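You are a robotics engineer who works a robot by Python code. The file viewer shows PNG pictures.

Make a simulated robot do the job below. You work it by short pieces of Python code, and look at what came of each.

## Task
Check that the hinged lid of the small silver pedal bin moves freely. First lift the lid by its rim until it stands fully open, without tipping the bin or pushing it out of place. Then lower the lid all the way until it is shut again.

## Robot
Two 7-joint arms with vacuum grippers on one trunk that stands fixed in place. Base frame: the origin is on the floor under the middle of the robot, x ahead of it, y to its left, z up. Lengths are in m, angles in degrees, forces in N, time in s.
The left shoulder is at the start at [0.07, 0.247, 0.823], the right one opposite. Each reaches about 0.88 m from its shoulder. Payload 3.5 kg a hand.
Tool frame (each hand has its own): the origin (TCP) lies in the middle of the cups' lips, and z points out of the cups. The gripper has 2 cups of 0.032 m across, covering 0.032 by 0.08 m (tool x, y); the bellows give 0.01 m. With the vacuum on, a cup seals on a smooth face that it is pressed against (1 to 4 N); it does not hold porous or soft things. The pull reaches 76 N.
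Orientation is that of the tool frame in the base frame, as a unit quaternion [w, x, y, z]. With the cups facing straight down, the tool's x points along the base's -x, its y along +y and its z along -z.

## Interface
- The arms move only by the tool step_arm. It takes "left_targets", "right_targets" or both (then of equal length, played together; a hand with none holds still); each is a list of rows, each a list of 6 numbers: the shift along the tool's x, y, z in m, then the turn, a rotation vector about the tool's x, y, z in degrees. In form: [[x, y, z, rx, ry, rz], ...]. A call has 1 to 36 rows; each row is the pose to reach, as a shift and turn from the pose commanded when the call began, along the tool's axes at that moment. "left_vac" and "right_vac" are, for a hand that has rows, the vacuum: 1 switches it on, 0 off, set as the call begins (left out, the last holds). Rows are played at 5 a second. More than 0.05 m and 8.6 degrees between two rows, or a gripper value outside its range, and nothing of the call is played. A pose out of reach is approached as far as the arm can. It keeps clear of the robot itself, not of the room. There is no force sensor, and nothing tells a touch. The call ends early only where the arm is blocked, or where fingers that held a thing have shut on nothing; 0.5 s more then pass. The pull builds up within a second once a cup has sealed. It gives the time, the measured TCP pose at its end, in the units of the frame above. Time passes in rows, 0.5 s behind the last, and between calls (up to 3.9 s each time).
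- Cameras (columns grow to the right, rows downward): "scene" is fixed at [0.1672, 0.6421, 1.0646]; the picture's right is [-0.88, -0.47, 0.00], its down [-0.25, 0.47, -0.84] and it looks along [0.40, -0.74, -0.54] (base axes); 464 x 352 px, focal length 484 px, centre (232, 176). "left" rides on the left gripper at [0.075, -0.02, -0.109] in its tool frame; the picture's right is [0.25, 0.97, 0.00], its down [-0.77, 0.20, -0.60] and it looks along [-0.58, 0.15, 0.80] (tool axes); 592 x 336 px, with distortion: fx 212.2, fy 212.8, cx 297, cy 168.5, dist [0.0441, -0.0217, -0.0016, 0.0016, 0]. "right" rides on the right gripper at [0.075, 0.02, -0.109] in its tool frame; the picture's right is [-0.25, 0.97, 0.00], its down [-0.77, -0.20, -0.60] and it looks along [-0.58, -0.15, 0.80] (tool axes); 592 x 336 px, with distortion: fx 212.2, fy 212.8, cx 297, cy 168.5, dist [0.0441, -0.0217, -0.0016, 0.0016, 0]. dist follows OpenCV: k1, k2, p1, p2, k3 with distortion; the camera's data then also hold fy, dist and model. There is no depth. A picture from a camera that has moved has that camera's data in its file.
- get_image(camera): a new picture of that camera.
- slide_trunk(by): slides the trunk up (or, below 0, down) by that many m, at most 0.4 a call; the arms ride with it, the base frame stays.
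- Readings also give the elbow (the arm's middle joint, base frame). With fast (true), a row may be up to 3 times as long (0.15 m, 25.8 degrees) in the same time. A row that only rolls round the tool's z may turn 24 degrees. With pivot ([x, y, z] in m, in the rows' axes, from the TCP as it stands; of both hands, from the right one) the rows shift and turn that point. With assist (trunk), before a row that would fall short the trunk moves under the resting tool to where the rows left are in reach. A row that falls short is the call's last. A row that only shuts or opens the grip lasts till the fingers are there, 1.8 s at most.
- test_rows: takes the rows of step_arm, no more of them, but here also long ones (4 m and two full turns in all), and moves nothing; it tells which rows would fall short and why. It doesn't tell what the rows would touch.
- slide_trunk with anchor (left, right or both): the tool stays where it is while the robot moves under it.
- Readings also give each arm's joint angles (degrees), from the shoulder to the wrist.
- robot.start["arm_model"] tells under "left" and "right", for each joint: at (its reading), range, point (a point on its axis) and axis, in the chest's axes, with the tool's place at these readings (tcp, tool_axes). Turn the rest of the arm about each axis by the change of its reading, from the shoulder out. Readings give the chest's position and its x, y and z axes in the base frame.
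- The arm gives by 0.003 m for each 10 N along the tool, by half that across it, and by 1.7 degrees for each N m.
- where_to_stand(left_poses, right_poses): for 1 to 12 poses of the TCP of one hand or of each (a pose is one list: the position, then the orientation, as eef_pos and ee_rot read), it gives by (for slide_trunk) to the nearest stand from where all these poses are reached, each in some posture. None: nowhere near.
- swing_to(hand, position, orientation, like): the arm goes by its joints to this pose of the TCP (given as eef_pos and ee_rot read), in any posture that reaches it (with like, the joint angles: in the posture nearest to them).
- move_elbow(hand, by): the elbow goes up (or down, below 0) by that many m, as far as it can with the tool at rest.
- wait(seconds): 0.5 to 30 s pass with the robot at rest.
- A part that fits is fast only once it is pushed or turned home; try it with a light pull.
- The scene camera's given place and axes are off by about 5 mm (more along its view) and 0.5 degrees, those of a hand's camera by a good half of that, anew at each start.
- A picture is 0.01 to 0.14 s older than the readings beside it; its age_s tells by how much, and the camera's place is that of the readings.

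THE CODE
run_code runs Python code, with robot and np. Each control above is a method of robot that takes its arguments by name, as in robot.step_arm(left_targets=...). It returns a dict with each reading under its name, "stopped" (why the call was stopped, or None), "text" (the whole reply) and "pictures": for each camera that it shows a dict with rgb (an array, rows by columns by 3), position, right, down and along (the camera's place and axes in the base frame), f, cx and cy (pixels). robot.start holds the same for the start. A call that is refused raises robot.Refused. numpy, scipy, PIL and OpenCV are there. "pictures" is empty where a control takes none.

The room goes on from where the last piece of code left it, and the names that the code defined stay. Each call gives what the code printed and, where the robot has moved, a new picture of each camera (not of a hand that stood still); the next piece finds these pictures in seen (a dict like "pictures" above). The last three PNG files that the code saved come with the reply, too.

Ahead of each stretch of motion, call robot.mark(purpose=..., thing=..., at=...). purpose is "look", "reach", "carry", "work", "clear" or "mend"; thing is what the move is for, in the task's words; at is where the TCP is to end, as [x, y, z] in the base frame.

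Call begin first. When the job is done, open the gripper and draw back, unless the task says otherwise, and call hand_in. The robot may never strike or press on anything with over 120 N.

Request:
begin()

```text
The code runs in /workdir/runs/start0.
clock: 0.0
left_eef_pos: [0.4197, 0.2841, 0.7503]
left_ee_rot: [0.0, 0.0, 1.0, -0.001]
left_joint angles: [168.3, 2.6, -4.8, 125.9, 2.1, -42.2, -6.6]
left_elbow: [0.1722, 0.2653, 1.1671]
right_eef_pos: [0.5568, -0.1201, 0.7702]
right_ee_rot: [-0.001, 0.0, 1.0, 0.001]
right_joint angles: [149.1, -2.6, 20.8, 92.7, 15.4, -56.4, 6.3]
right_elbow: [0.2779, -0.221, 1.1156]
trunk travel left (down, up): [-0.319, 0.521]
chest position: [0.001, 0.001, 0.8243]
chest axes: [[1.0, 0.0001, -0.0001], [-0.0001, 1.0, -0.0001], [0.0001, 0.0001, 1.0]]
at 0 s; pictures: scene, right, left
```

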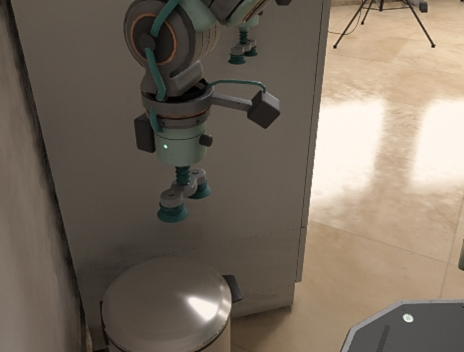

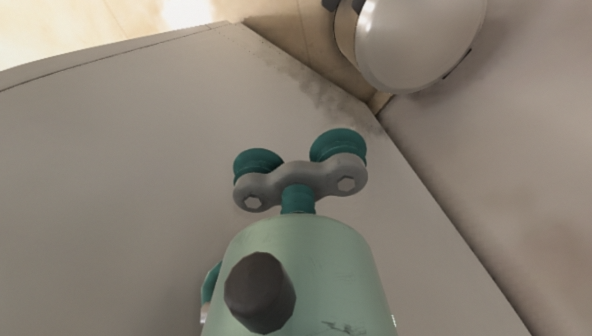

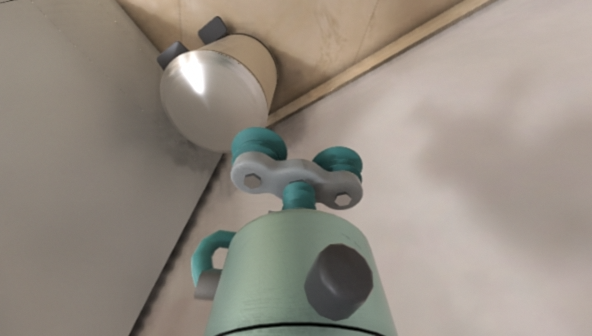

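```python
from PIL import Image
import cv2
S=robot.start
print(S.keys())
for k,v in S.items():
    if k not in('pictures',): print(k,v)
for c,p in S['pictures'].items():
    print(c,{k:v for k,v in p.items() if k!='rgb'})
    im=Image.fromarray(p['rgb']); im.resize((im.width*3,im.height*3),Image.LANCZOS).save(c+'_big.png')
```

```text
dict_keys(['stopped', 'text', 'clock', 'left_eef_pos', 'left_ee_rot', 'left_joint angles', 'left_elbow', 'right_eef_pos', 'right_ee_rot', 'right_joint angles', 'right_elbow', 'trunk travel left (down, up)', 'chest position', 'chest axes', 'pictures', 'arm_model'])
stopped None
text clock: 0.0
left_eef_pos: [0.4197, 0.2841, 0.7503]
left_ee_rot: [0.0, 0.0, 1.0, -0.001]
left_joint angles: [168.3, 2.6, -4.8, 125.9, 2.1, -42.2, -6.6]
left_elbow: [0.1722, 0.2653, 1.1671]
right_eef_pos: [0.5568, -0.1201, 0.7702]
right_ee_rot: [-0.001, 0.0, 1.0, 0.001]
right_joint angles: [149.1, -2.6, 20.8, 92.7, 15.4, -56.4, 6.3]
right_elbow: [0.2779, -0.221, 1.1156]
trunk travel left (down, up): [-0.319, 0.521]
chest position: [0.001, 0.001, 0.8243]
chest axes: [[1.0, 0.0001, -0.0001], [-0.0001, 1.0, -0.0001], [0.0001, 0.0001, 1.0]]
clock 0.0
left_eef_pos [0.4197, 0.2841, 0.7503]
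left_ee_rot [0.0, 0.0, 1.0, -0.001]
left_joint angles [168.3, 2.6, -4.8, 125.9, 2.1, -42.2, -6.6]
left_elbow [0.1722, 0.2653, 1.1671]
right_eef_pos [0.5568, -0.1201, 0.7702]
right_ee_rot [-0.001, 0.0, 1.0, 0.001]
right_joint angles [149.1, -2.6, 20.8, 92.7, 15.4, -56.4, 6.3]
right_elbow [0.2779, -0.221, 1.1156]
trunk travel left (down, up) [-0.319, 0.521]
chest position [0.001, 0.001, 0.8243]
chest axes [[1.0, 0.0001, -0.0001], [-0.0001, 1.0, -0.0001], [0.0001, 0.0001, 1.0]]
arm_model {'left': {'at': [168.29, 2.58, -4.78, 125.86, 2.09, -42.23, -6.61], 'range': [[-66.0, 170.0], [-23.0, 147.0], [-147.0, 147.0], [2.0, 144.0], [-84.0, 84.0], [-115.0, 115.0], [-172.0, 172.0]], 'point': [[0.0699, 0.1742, 0.0001], [0.0699, 0.2467, 0.0001], [0.0916, 0.2515, 0.1049], [0.1725, 0.2653, 0.3432], [0.3674, 0.2785, 0.1746], [0.4192, 0.2845, 0.1171], [0.4192, 0.2845, 0.0621]], 'axis': [[0.0, -1.0, -0.0001], [-0.9792, 0.0, 0.2027], [-0.2025, -0.045, -0.9782], [-0.0908, 0.9955, -0.027], [0.7354, 0.0853, 0.6723], [0.1152, -0.9933, 0.0], [-0.0002, 0.0, 1.0]], 'slides': [False, False, False, False, False, False, False], 'tcp': [0.4193, 0.2845, -0.0729], 'tool_axes': [[-1.0, 0.0, -0.0002], [0.0, 1.0, 0.0], [0.0002, 0.0, -1.0]]}, 'right': {'at': [149.11, -2.57, 20.83, 92.67, 15.4, -56.43, 6.33], 'range': [[-66.0, 170.0], [-23.0, 147.0], [-147.0, 147.0], [2.0, 144.0], [-84.0, 84.0], [-115.0, 115.0], [-172.0, 172.0]], 'point': [[0.0699, -0.1742, 0.0001], [0.0699, -0.2468, 0.0001], [0.1248, -0.242, 0.092], [0.2778, -0.2197, 0.291], [0.4918, -0.1275, 0.1805], [0.5561, -0.1203, 0.1375], [0.5561, -0.1203, 0.0825]], 'axis': [[0.0, -1.0, -0.0001], [0.8582, 0.0, -0.5133], [0.5128, 0.0448, 0.8573], [-0.3267, 0.9337, 0.1466], [-0.5492, -0.0613, -0.8334], [0.1108, -0.9938, 0.0001], [0.0003, 0.0, -1.0]], 'slides':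 [False, False, False, False, False, False, False], 'tcp': [0.5562, -0.1203, -0.0525], 'tool_axes': [[-1.0, -0.0005, -0.0003], [-0.0005, 1.0, 0.0], [0.0003, 0.0, -1.0]]}}
scene {'position': array([0.1672, 0.6421, 1.0646]), 'right': array([-0.8817, -0.4718,  0.    ]), 'down': array([-0.2527,  0.4723, -0.8445]), 'along': array([ 0.3984, -0.7446, -0.5356]), 'f': 483.6, 'cx': 232.0, 'cy': 176.0, 'age_s': 0.091}
right {'position': array([ 0.482 , -0.1005,  0.8801]), 'right': array([ 0.2515,  0.9678, -0.0016]), 'down': array([ 0.772 , -0.1996,  0.6035]), 'along': array([ 0.5839, -0.153 , -0.7973]), 'f': 212.2, 'cx': 297.0, 'cy': 168.5, 'fy': 212.8, 'dist': array([ 0.0441, -0.0217, -0.0016,  0.0016,  0.    ]), 'model': 'radial', 'age_s': 0.027}
left {'position': array([0.3453, 0.2658, 0.8593]), 'right': array([-2.534e-01,  9.674e-01,  6.000e-04]), 'down': array([0.7711, 0.2016, 0.6039]), 'along': array([ 0.5841,  0.1535, -0.797 ]), 'f': 212.2, 'cx': 297.0, 'cy': 168.5, 'fy': 212.8, 'dist': array([ 0.0441, -0.0217, -0.0016,  0.0016,  0.    ]), 'model': 'radial', 'age_s': 0.039}
at 0 s; pictures: scene_big.png, right_big.png, left_big.png
```

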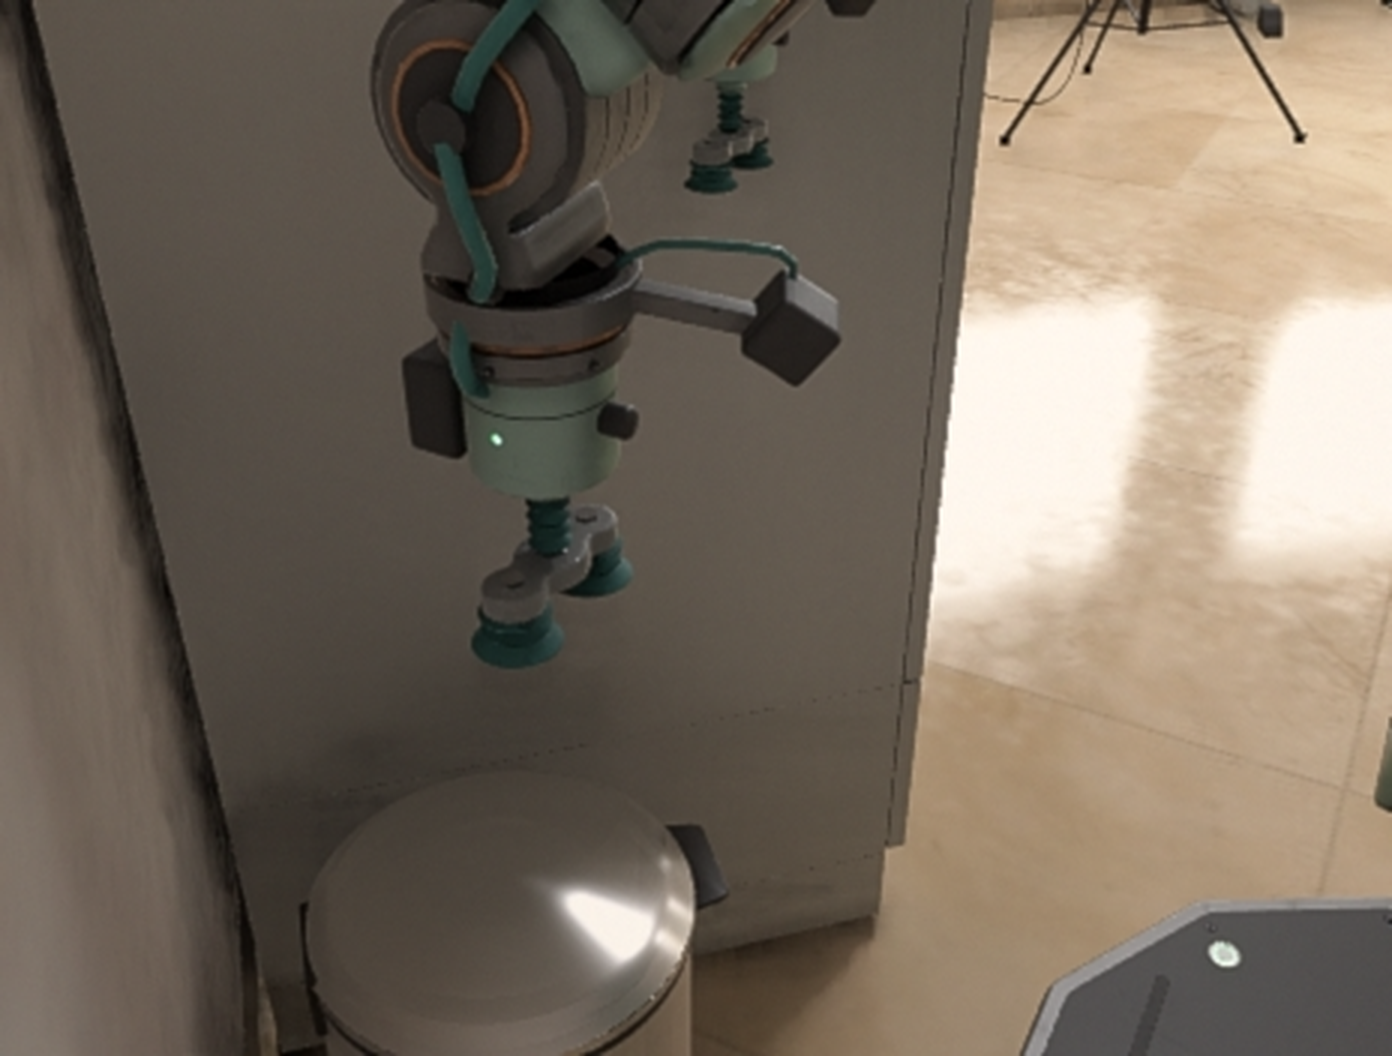

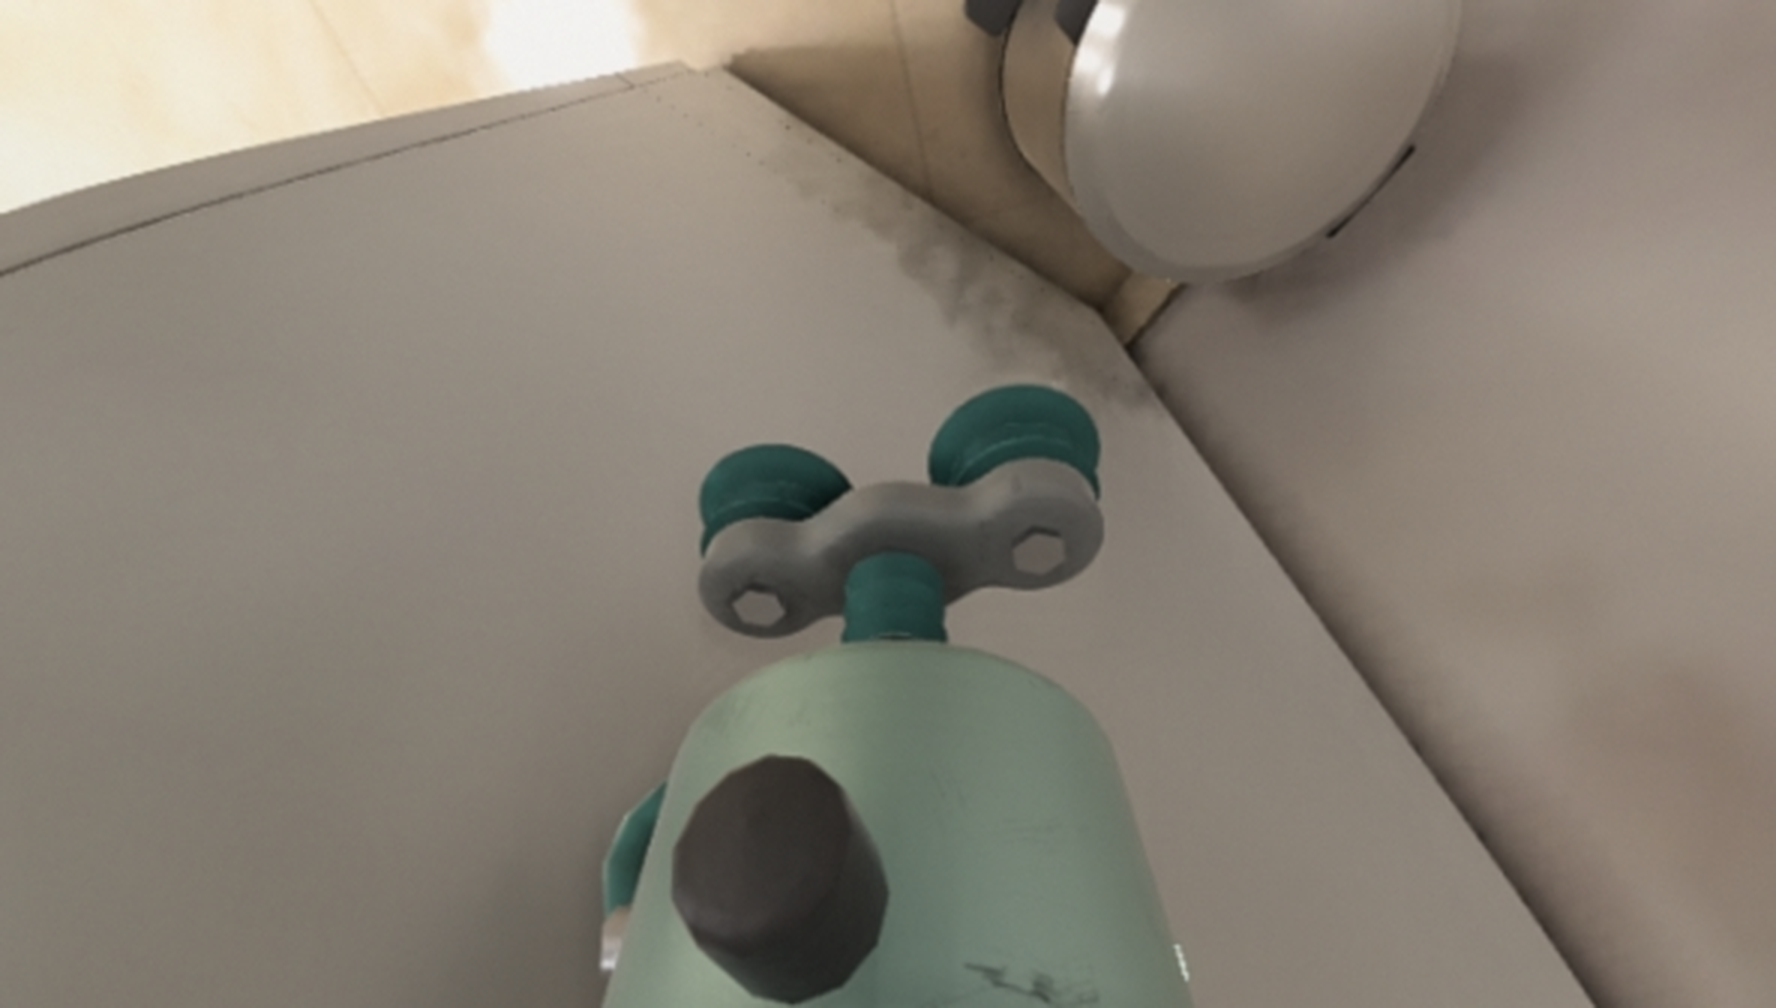

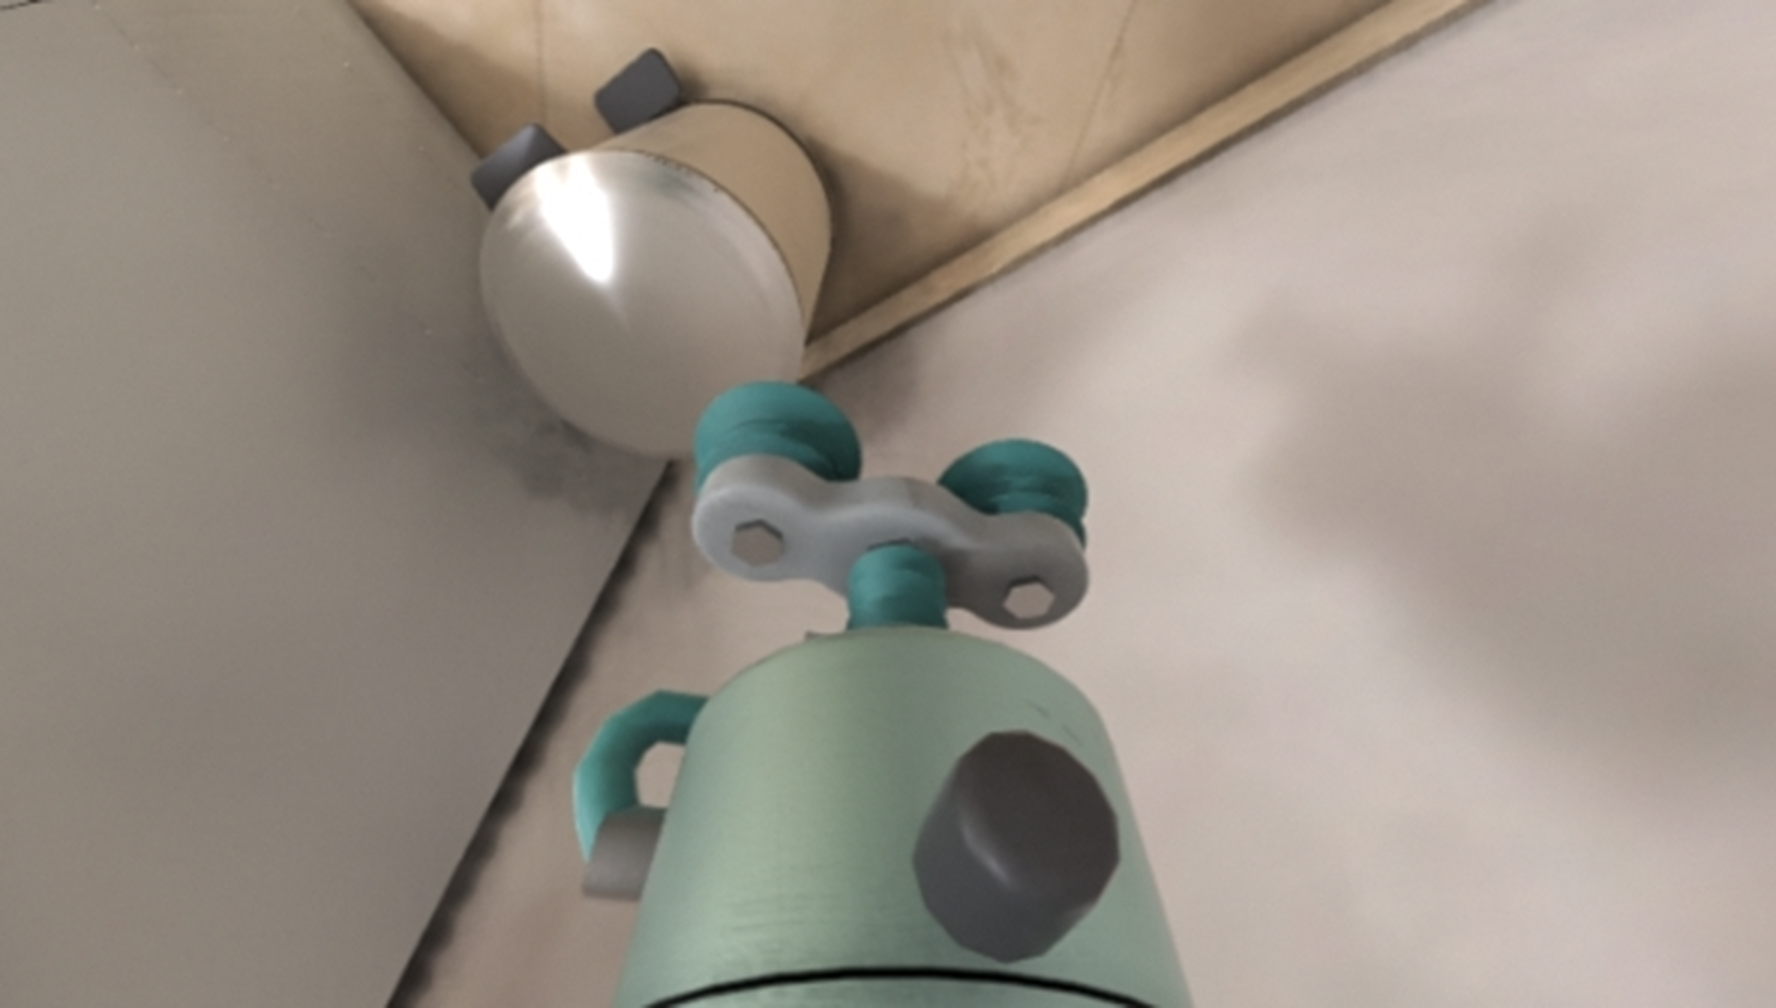

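```python
from scipy.spatial.transform import Rotation as Rot
from scipy.optimize import least_squares
np.set_printoptions(precision=4,suppress=True)
def Kof(p):
    return np.array([[p['f'],0,p['cx']],[0,p.get('fy',p['f']),p['cy']],[0,0,1.]]), np.array(p.get('dist',np.zeros(5)),float)
def Rof(p): return np.array([p['right'],p['down'],p['along']],float)
def ray(p,u,v):
    K,D=Kof(p)
    n=cv2.undistortPointsIter(np.array([[[u,v]]],float),K,D,None,None,(3,100,1e-9))[0,0]
    d=Rof(p).T@np.array([n[0],n[1],1]); return np.array(p['position']),d/np.linalg.norm(d)
def proj(p,X):
    X=np.atleast_2d(X).astype(float); K,D=Kof(p)
    c=(X-p['position'])@Rof(p).T
    return cv2.projectPoints(c,np.zeros(3),np.zeros(3),K,D)[0][:,0]
def onz(p,u,v,z):
    o,d=ray(p,u,v); return o+d*(z-o[2])/d[2]
def tri(obs):
    A=np.zeros((3,3));b=np.zeros(3)
    for p,u,v in obs:
        o,d=ray(p,u,v);M=np.eye(3)-np.outer(d,d);A+=M;b+=M@o
    X=np.linalg.solve(A,b)
    return X,[np.round(proj(p,X)[0]-[u,v],1) for p,u,v in obs]
P0=S['pictures'];sc,L0,R0=P0['scene'],P0['left'],P0['right']
def crop(p,box,s,name,pts=None,gain=1):
    im=Image.fromarray(np.clip(p['rgb']*float(gain),0,255).astype(np.uint8)).crop(box); im=im.resize((im.width*s,im.height*s),Image.BICUBIC)
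    a=np.array(im)
    if pts is not None:
        for q in pts:
            cv2.circle(a,(int((q[0]-box[0]+.5)*s),int((q[1]-box[1]+.5)*s)),2,(255,0,0),-1)
    Image.fromarray(a).save(name)
crop(sc,(85,240,260,352),8,'a.png',gain=1.5)
crop(L0,(145,5,295,165),8,'b.png')
crop(R0,(310,0,500,125),8,'c.png')
# floor
for n,p,u,v in [('cab',R0,730/3,68/3),('corner',R0,1100/3,308/3),('cab',L0,350/3,0),('cab',L0,480/3,160/3),('wall',L0,1395/3,0),('wall',L0,810/3,345/3),('cab',sc,875/3,915/3),('cab',sc,700/3,955/3)]:
    print(n,onz(p,u,v,0))
```

```text
cab [ 0.4837 -0.2908  0.    ]
corner [0.8666 0.0987 0.    ]
cab [ 0.4804 -0.2845  0.    ]
cab [ 0.604  -0.1702 -0.    ]
wall [0.2062 0.7718 0.    ]
wall [0.7288 0.2479 0.    ]
cab [ 0.4781 -0.3049  0.    ]
cab [ 0.6038 -0.1818  0.    ]
at 0 s; pictures: a.png, b.png, c.png
```

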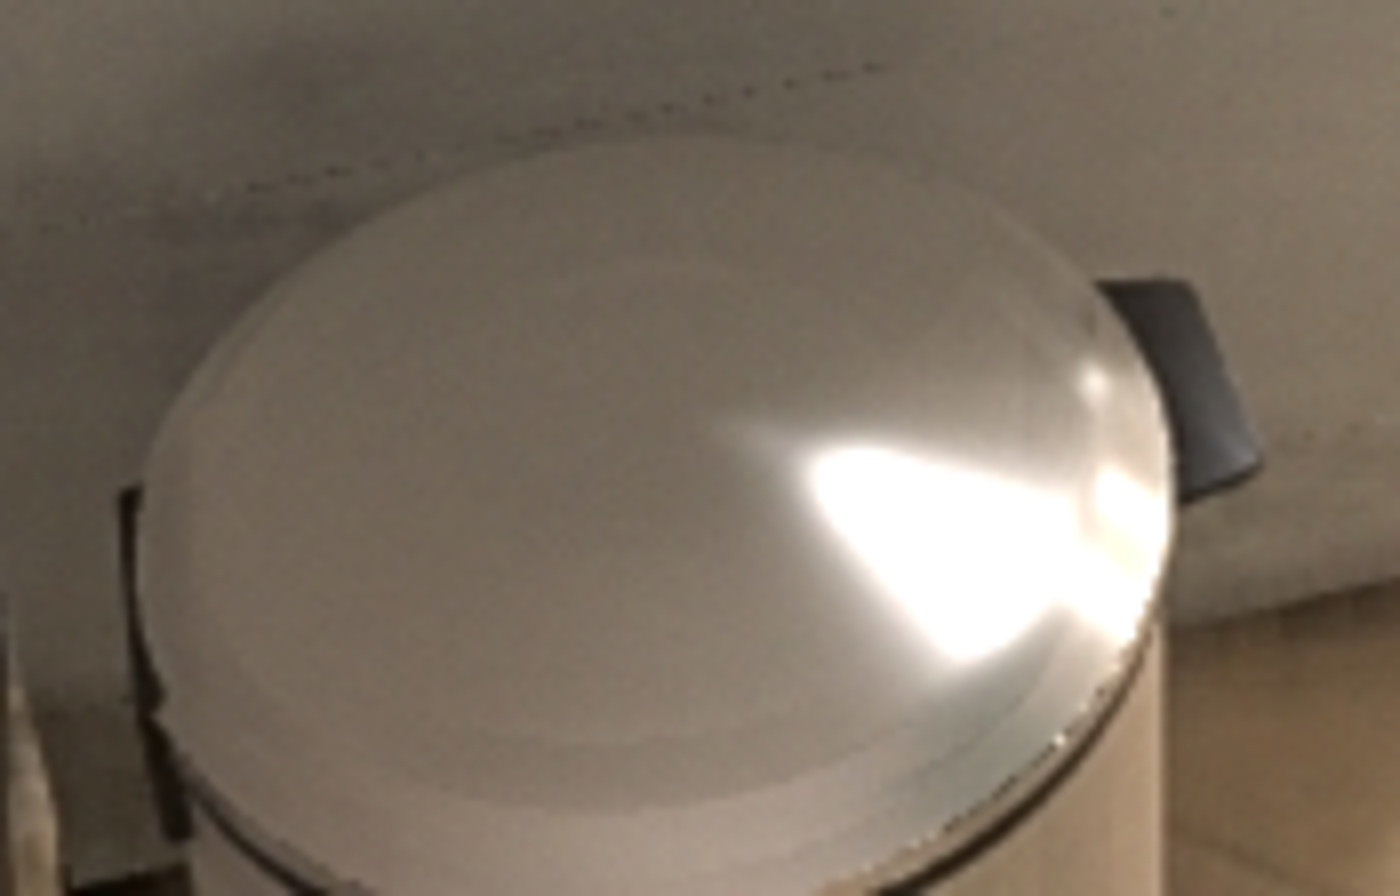

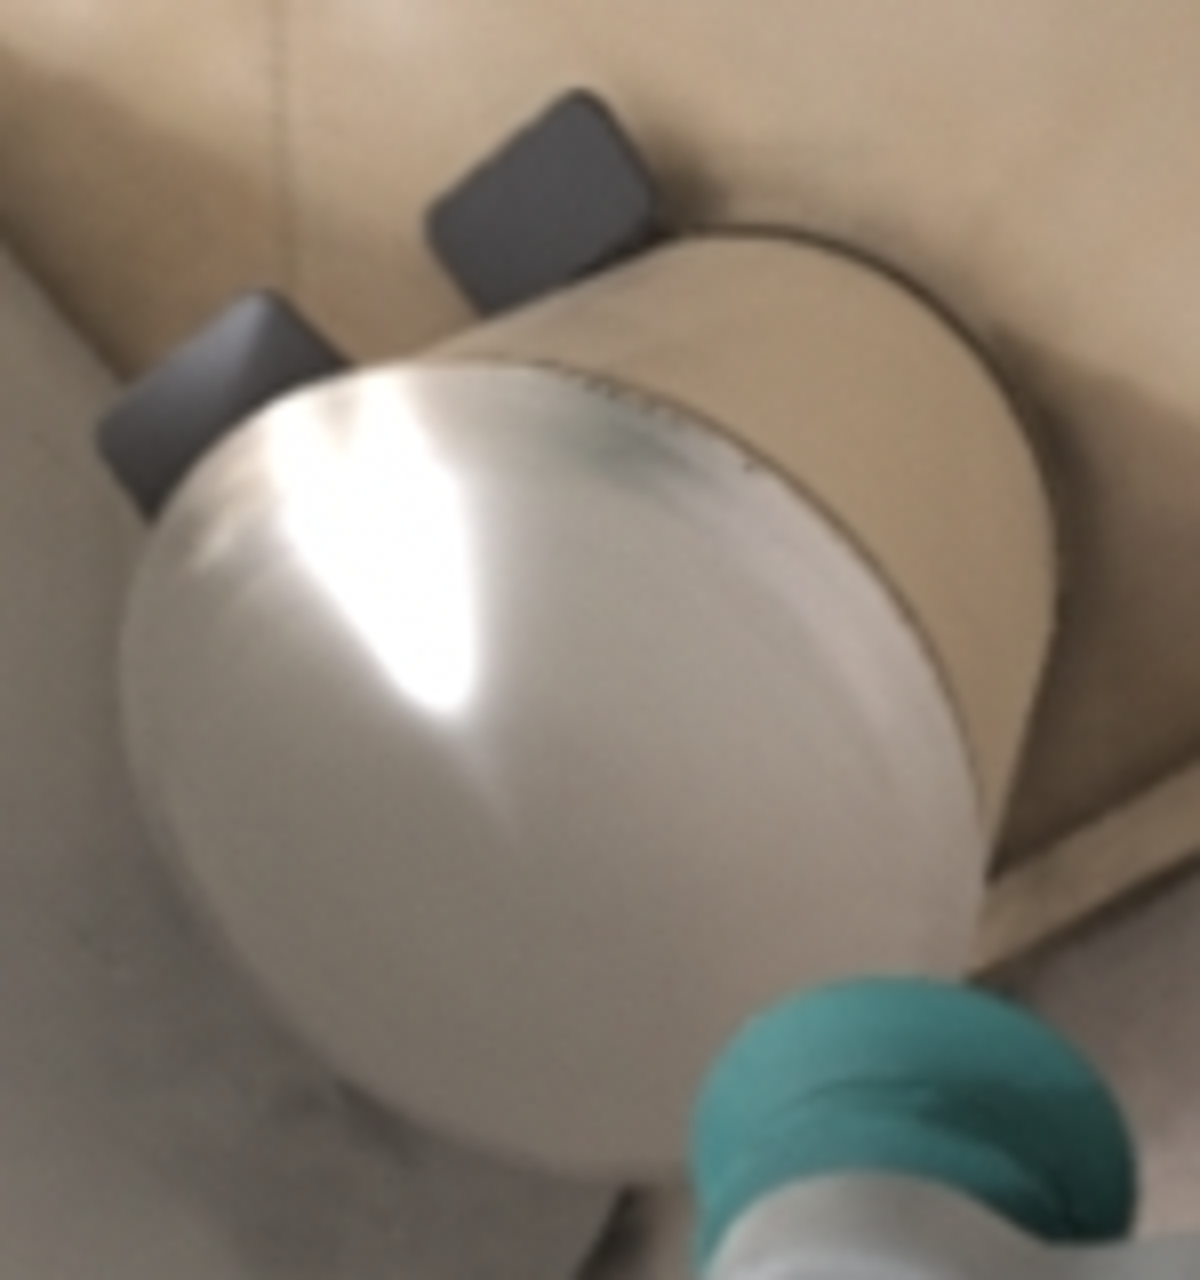

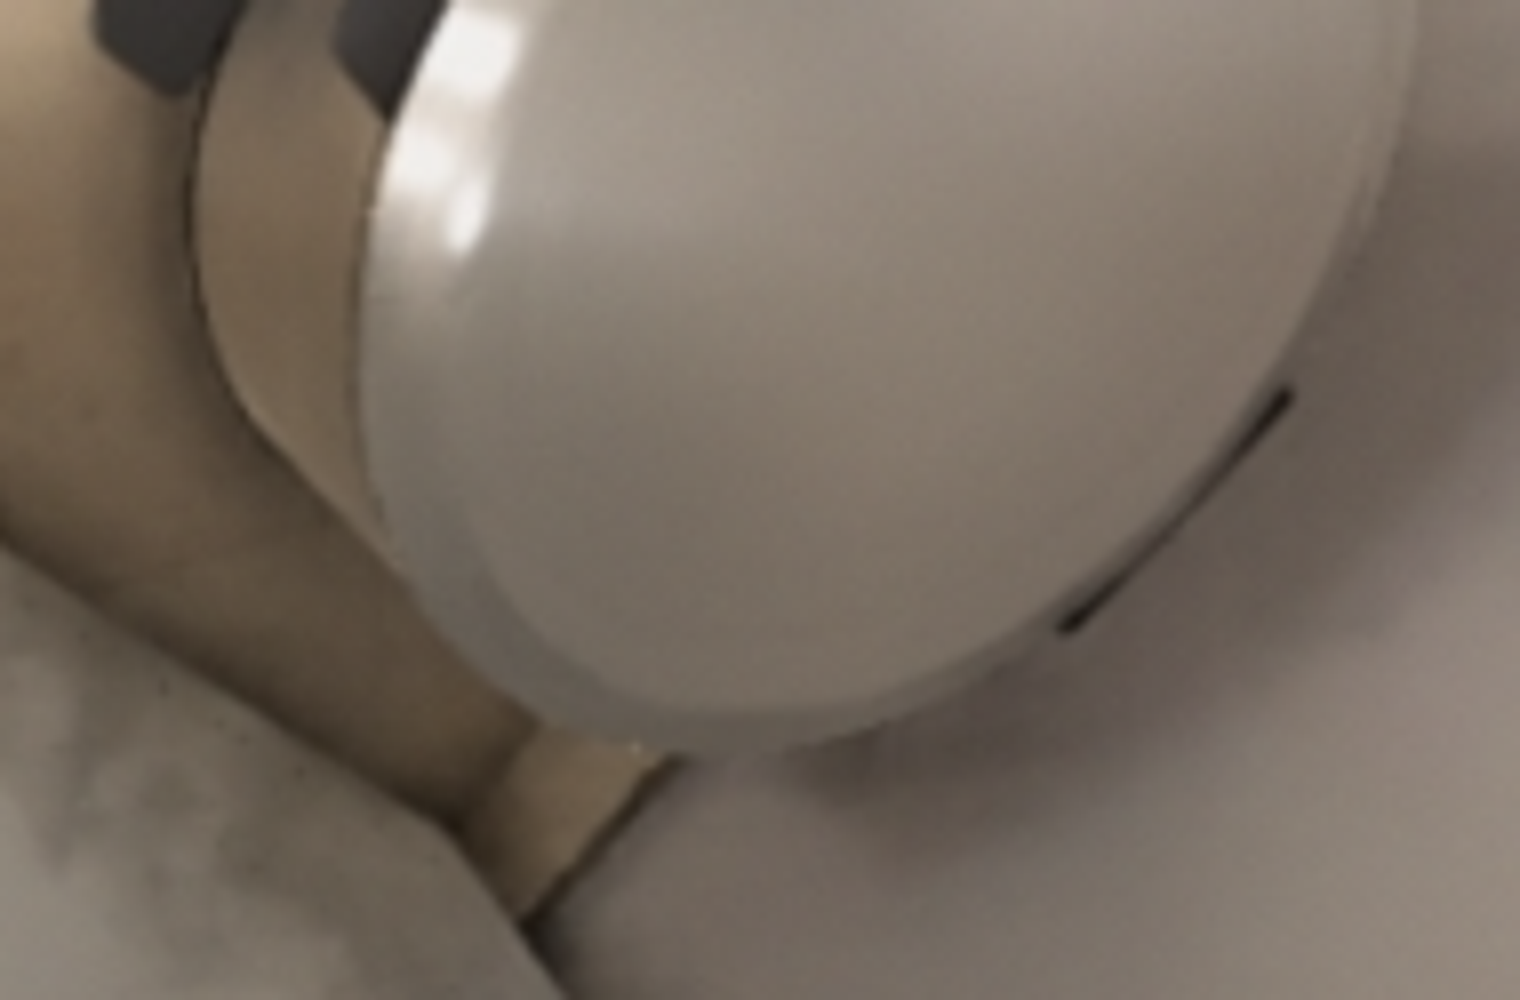

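```python
def cp(box,s,pts): return [((x/s+box[0]-.5),(y/s+box[1]-.5)) for x,y in pts]
bs,bl,br=(85,240),(145,5),(310,0)
e_s=cp(bs,8,[(140,520),(175,425),(260,315),(400,200),(540,148),(690,132),(860,155),(1000,210),(1100,290),(1165,410),(1175,500),(1150,610),(1060,742),(950,835),(300,862),(200,780)])
e_l=cp(bl,8,[(120,670),(150,530),(250,415),(400,362),(540,365),(690,412),(830,520),(930,660),(982,820),(975,940),(620,1180),(480,1155),(340,1075),(230,950),(150,810)])
e_r=cp(br,8,[(450,0),(390,125),(360,300),(365,470),(420,610),(540,718),(720,755),(880,725),(1050,615),(1270,385),(1380,190),(1418,20)])
def res(x):
    r=[]
    for p,e in((sc,e_s),(L0,e_l),(R0,e_r)):
        for u,v in e:
            X=onz(p,u,v,x[2]); r.append(np.hypot(*(X[:2]-x[:2]))-x[3])
    return np.array(r)
f=least_squares(res,[.55,.15,.3,.11]);print(f.x,f.fun)
def T(*a):
    return tri([(p,*cp(b,8,[q])[0]) for p,b,q in a])
print('tab far',T((sc,bs,(1190,280)),(L0,bl,(95,435)),(R0,br,(332,50))))
print('tab near',T((sc,bs,(1265,462)),(L0,bl,(265,285))))
print('tab root far',T((sc,bs,(1098,284)),(L0,bl,(150,522)),(R0,br,(388,125))))
print('tab root near',T((sc,bs,(1180,500)),(L0,bl,(350,365))))
print('hinge far',T((sc,bs,(120,492)),(R0,br,(1068,636))))
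print('hinge near',T((sc,bs,(140,712)),(R0,br,(1295,395))))
print('pedal',T((L0,bl,(422,222)),(R0,br,(95,40))))
for q in cp(bl,8,[(700,228),(800,232),(900,275),(1000,375),(1055,520)]): print(onz(L0,*q,0.01))
for q in cp(br,8,[(240,10),(195,130),(190,260),(240,400)]): print(onz(R0,*q,0.01))
```

```text
[0.5861 0.1228 0.3628 0.1245] [-0.0005 -0.0001  0.0005  0.0067  0.0077  0.0057  0.0026  0.0017  0.001
 -0.0005 -0.0013 -0.0021 -0.003  -0.0019 -0.0002  0.0003 -0.0044 -0.0033
 -0.0022 -0.0011  0.0008  0.0038  0.0039  0.0035  0.0037  0.0025 -0.0018
 -0.0001 -0.0025 -0.0078 -0.0065  0.0003  0.0024  0.0009  0.0018  0.0019
  0.001  -0.0002  0.0001 -0.0056 -0.0051 -0.0015 -0.0011]
tab far (array([ 0.51  , -0.001 ,  0.3592]), [array([-0.7,  1.5]), array([-2.2,  0. ]), array([ 0.5, -0.7])])
tab near (array([0.4574, 0.0569, 0.3776]), [array([-0., -0.]), array([-0., -0.])])
tab root far (array([0.5289, 0.011 , 0.3596]), [array([-0.1,  1.4]), array([-1.9,  0.3]), array([ 0.6, -0.2])])
tab root near (array([0.4706, 0.0748, 0.375 ]), [array([0.1, 0. ]), array([0. , 0.1])])
hinge far (array([0.698 , 0.185 , 0.3658]), [array([0.7, 0.4]), array([0.3, 0.7])])
hinge near (array([0.6496, 0.2333, 0.3653]), [array([1. , 0.5]), array([0.3, 0.9])])
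pedal (array([ 0.5005, -0.0296,  0.0303]), [array([0.2, 0.7]), array([-0.3, -0.6])])
[0.4744 0.0745 0.01  ]
[0.4649 0.1151 0.01  ]
[0.4693 0.1577 0.01  ]
[0.4948 0.2053 0.01  ]
[0.5457 0.2399 0.01  ]
[0.5085 0.03   0.01  ]
[0.5417 0.0073 0.01  ]
[ 0.5852 -0.0011  0.01  ]
[0.6425 0.013  0.01  ]
at 0 s; pictures: none, as the robot has not moved
```

```python
from scipy.spatial.transform import Slerp
U=np.array([1,1,0])/2**.5; V=np.array([-1,1,0])/2**.5; Z=np.array([0,0,1.])
def q2R(q): return Rot.from_quat([q[1],q[2],q[3],q[0]])
def R2q(R): q=R.as_quat(); return [q[3],q[0],q[1],q[2]]
def toolR(pitch,U=U):
    a=np.radians(pitch); z=U*np.cos(a)-Z*np.sin(a); y=np.cross(Z,U); x=np.cross(y,z)
    return Rot.from_matrix(np.array([x,y,z]).T)
cmd=[np.array(S['right_eef_pos']),q2R(S['right_ee_rot'])]
def rows_of(poses,c=None):
    p0,Rr=c or cmd
    return [list(map(float,np.r_[Rr.inv().apply(p-p0),(Rr.inv()*R).as_rotvec(degrees=True)])) for p,R in poses]
def steps(poses):
    ps=[tuple(cmd)]+list(poses)
    return max(np.linalg.norm(a[0]-b[0]) for a,b in zip(ps,ps[1:])),max(np.degrees((a[1].inv()*b[1]).magnitude()) for a,b in zip(ps,ps[1:]))
def line(a,b,n,ease=True):
    sl=Slerp([0,1],Rot.concatenate([a[1],b[1]])); t=np.arange(1,n+1)/n
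    if ease: t=0.5*t+0.5*(3*t*t-2*t**3)
    t=np.clip(t,0,1)
    return [(a[0]+(b[0]-a[0])*s,sl(s)) for s in t]
C=np.array([.586,.121,0])
pre=(C-U*0.20+Z*0.345,toolR(20))
ins=(C-U*0.133+Z*0.335,toolR(20))
H=C+U*0.125+Z*0.365
arc=[(H-U*0.25*np.cos(t)+Z*(0.25*np.sin(t)-0.016),toolR(20)) for t in np.radians(np.arange(10,101,10))]
path=line(cmd,pre,14)+[ins]+arc
print(robot.test_rows(right_targets=rows_of(path))['text'])
for z in (.2,.25,.3,.35): print(z,onz(sc,1205/3,903/3,z),onz(sc,1055/3,985/3,z))
crop(sc,(120,70,290,235),7,'a.png',gain=1.7)
print(proj(sc,np.array(S['left_eef_pos'])+np.array([[0,.024,0],[0,-.024,0]])),proj(sc,np.array(S['right_eef_pos'])+np.array([[0,.024,0],[0,-.024,0]])))
```

```text
every row is in reach
0.2 [ 0.1944 -0.2617  0.2   ] [ 0.2757 -0.1265  0.2   ]
0.25 [ 0.1929 -0.2094  0.25  ] [ 0.2695 -0.082   0.25  ]
0.3 [ 0.1913 -0.1571  0.3   ] [ 0.2632 -0.0376  0.3   ]
0.35 [ 0.1897 -0.1049  0.35  ] [0.2569 0.0069 0.35  ]
[[171.2285 216.9871]
 [194.9446 194.5279]] [[234.6757  64.7193]
 [246.7609  56.9423]]
at 0 s; pictures: scene, a.png
```

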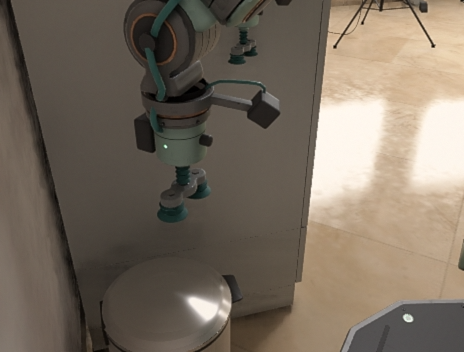

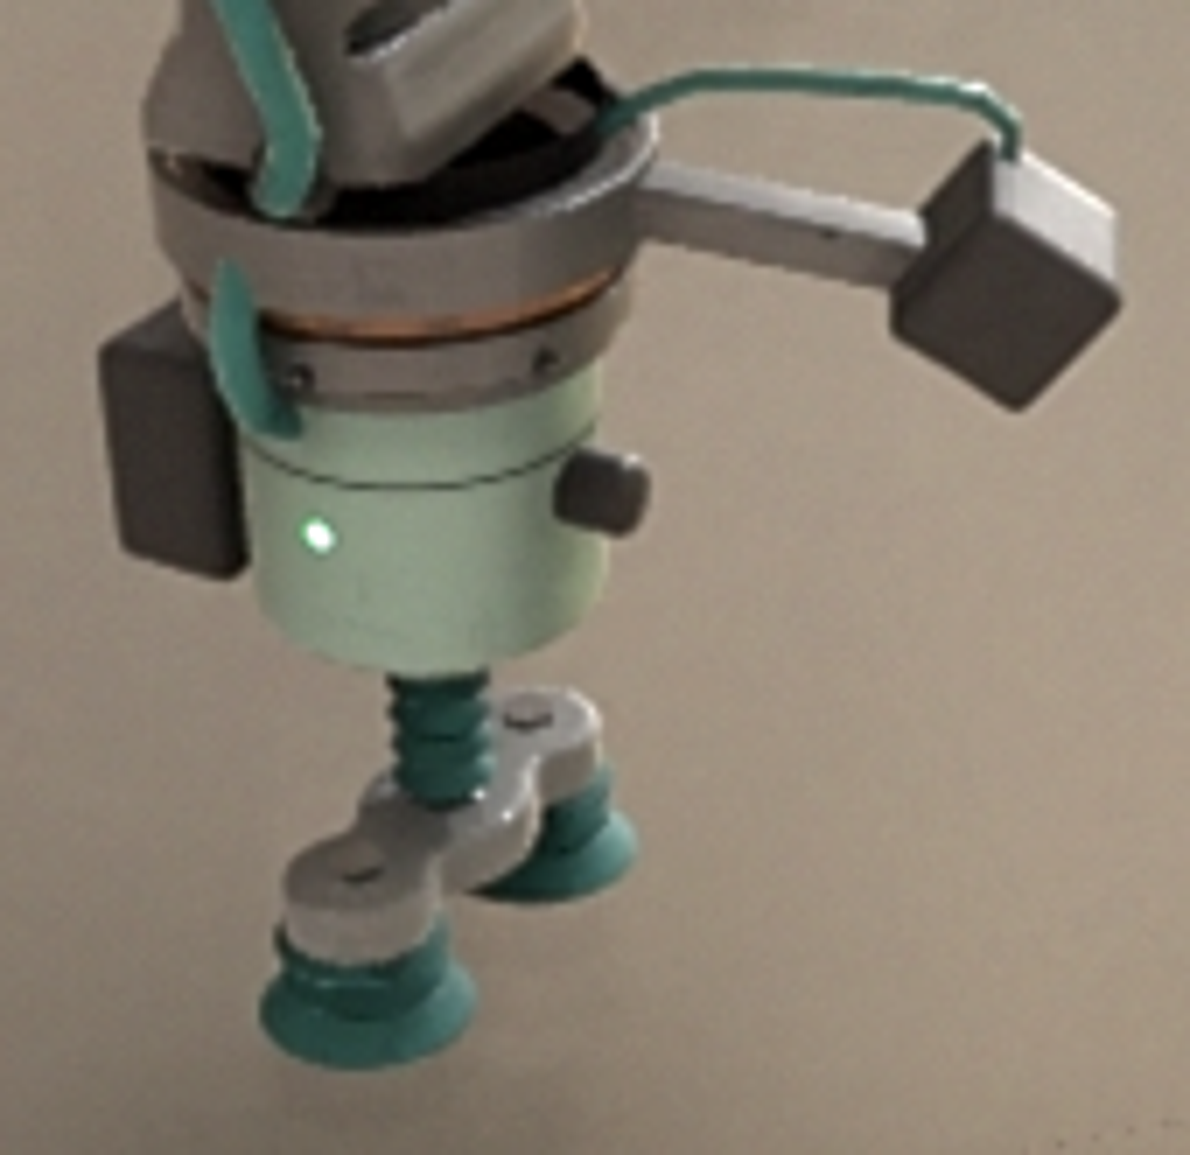

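```python
def play(poses,vac=None):
    global cmd
    print('max step',steps(poses))
    kw={} if vac is None else {'right_vac':vac}
    r=robot.step_arm(right_targets=rows_of(poses),**kw)
    print(r['text'])
    if r['stopped'] is None: cmd=[poses[-1][0].copy(),poses[-1][1]]
    print('err',np.array(r['right_eef_pos'])-poses[-1][0],(poses[-1][1].inv()*q2R(r['right_ee_rot'])).as_rotvec(degrees=True))
    return r
pre=(C-U*0.195+Z*0.345,toolR(15))
robot.mark(purpose='reach',thing='rim of the pedal bin lid',at=pre[0].tolist())
r1=play(line(cmd,pre,15),vac=0)
```

```text
max step (np.float64(0.037536983844989553), np.float64(7.1423854272397564))
clock: 3.5
left_eef_pos: [0.4197, 0.2842, 0.7502]
left_ee_rot: [0.0, 0.0, 1.0, -0.001]
left_joint angles: [168.3, 2.6, -4.8, 125.7, 2.1, -42.4, -6.6]
left_elbow: [0.1743, 0.2655, 1.1667]
right_eef_pos: [0.4492, -0.0186, 0.345]
right_ee_rot: [0.563, -0.303, 0.733, 0.233]
right_joint angles: [62.6, 9.2, 17.6, 88.2, -77.3, 37.0, -110.7]
right_elbow: [0.3705, -0.2934, 0.631]
right joints allow a turn about the tool's z of: [340.0, -60.0]
trunk travel left (down, up): [-0.319, 0.521]
chest position: [0.0016, -0.0002, 0.8227]
chest axes: [[1.0, 0.0, 0.0], [0.0, 1.0, -0.0002], [0.0, 0.0002, 1.0]]
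err [ 0.0011 -0.0017  0.    ] [ 0.0568 -0.0635  0.0389]
at 4 s; pictures: scene, right
```

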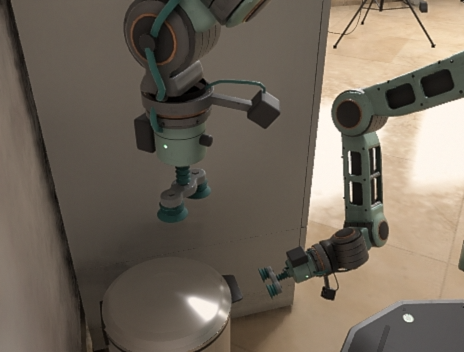

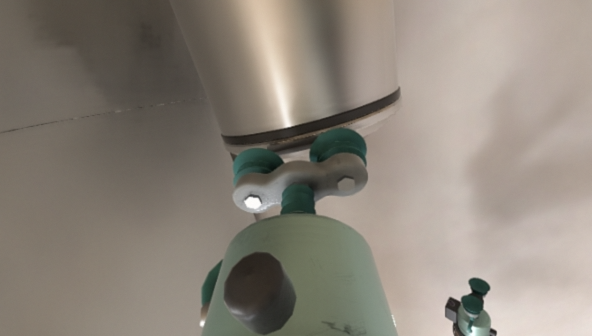

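```python
sc1=seen['scene'];R1=seen['right'];L1=robot.get_image(camera='left')['pictures']['left']
crop(sc1,(200,225,350,330),9,'a.png',gain=1.5)
crop(L1,(105,0,285,160),8,'b.png')
crop(R1,(205,70,415,225),7,'c.png')
# cabinet front edge: intersect rays with the side plane x-y=0.772
def onplane(p,u,v,n,c):
    o,d=ray(p,u,v); return o+d*(c-o@n)/(d@n)
n=np.array([1,-1,0.])
for p,u,v in[(sc,905/3,843/3),(sc,990/3,0),(R0,682/3,62/3),(R0,0,212/3)]: print(onplane(p,u,v,n,.772))
```

```text
[ 0.4586 -0.3134  0.0971]
[ 0.4608 -0.3112  0.8496]
[ 0.4679 -0.3041  0.1344]
[ 0.4631 -0.3089  0.7243]
at 4 s; pictures: a.png, b.png, c.png
```

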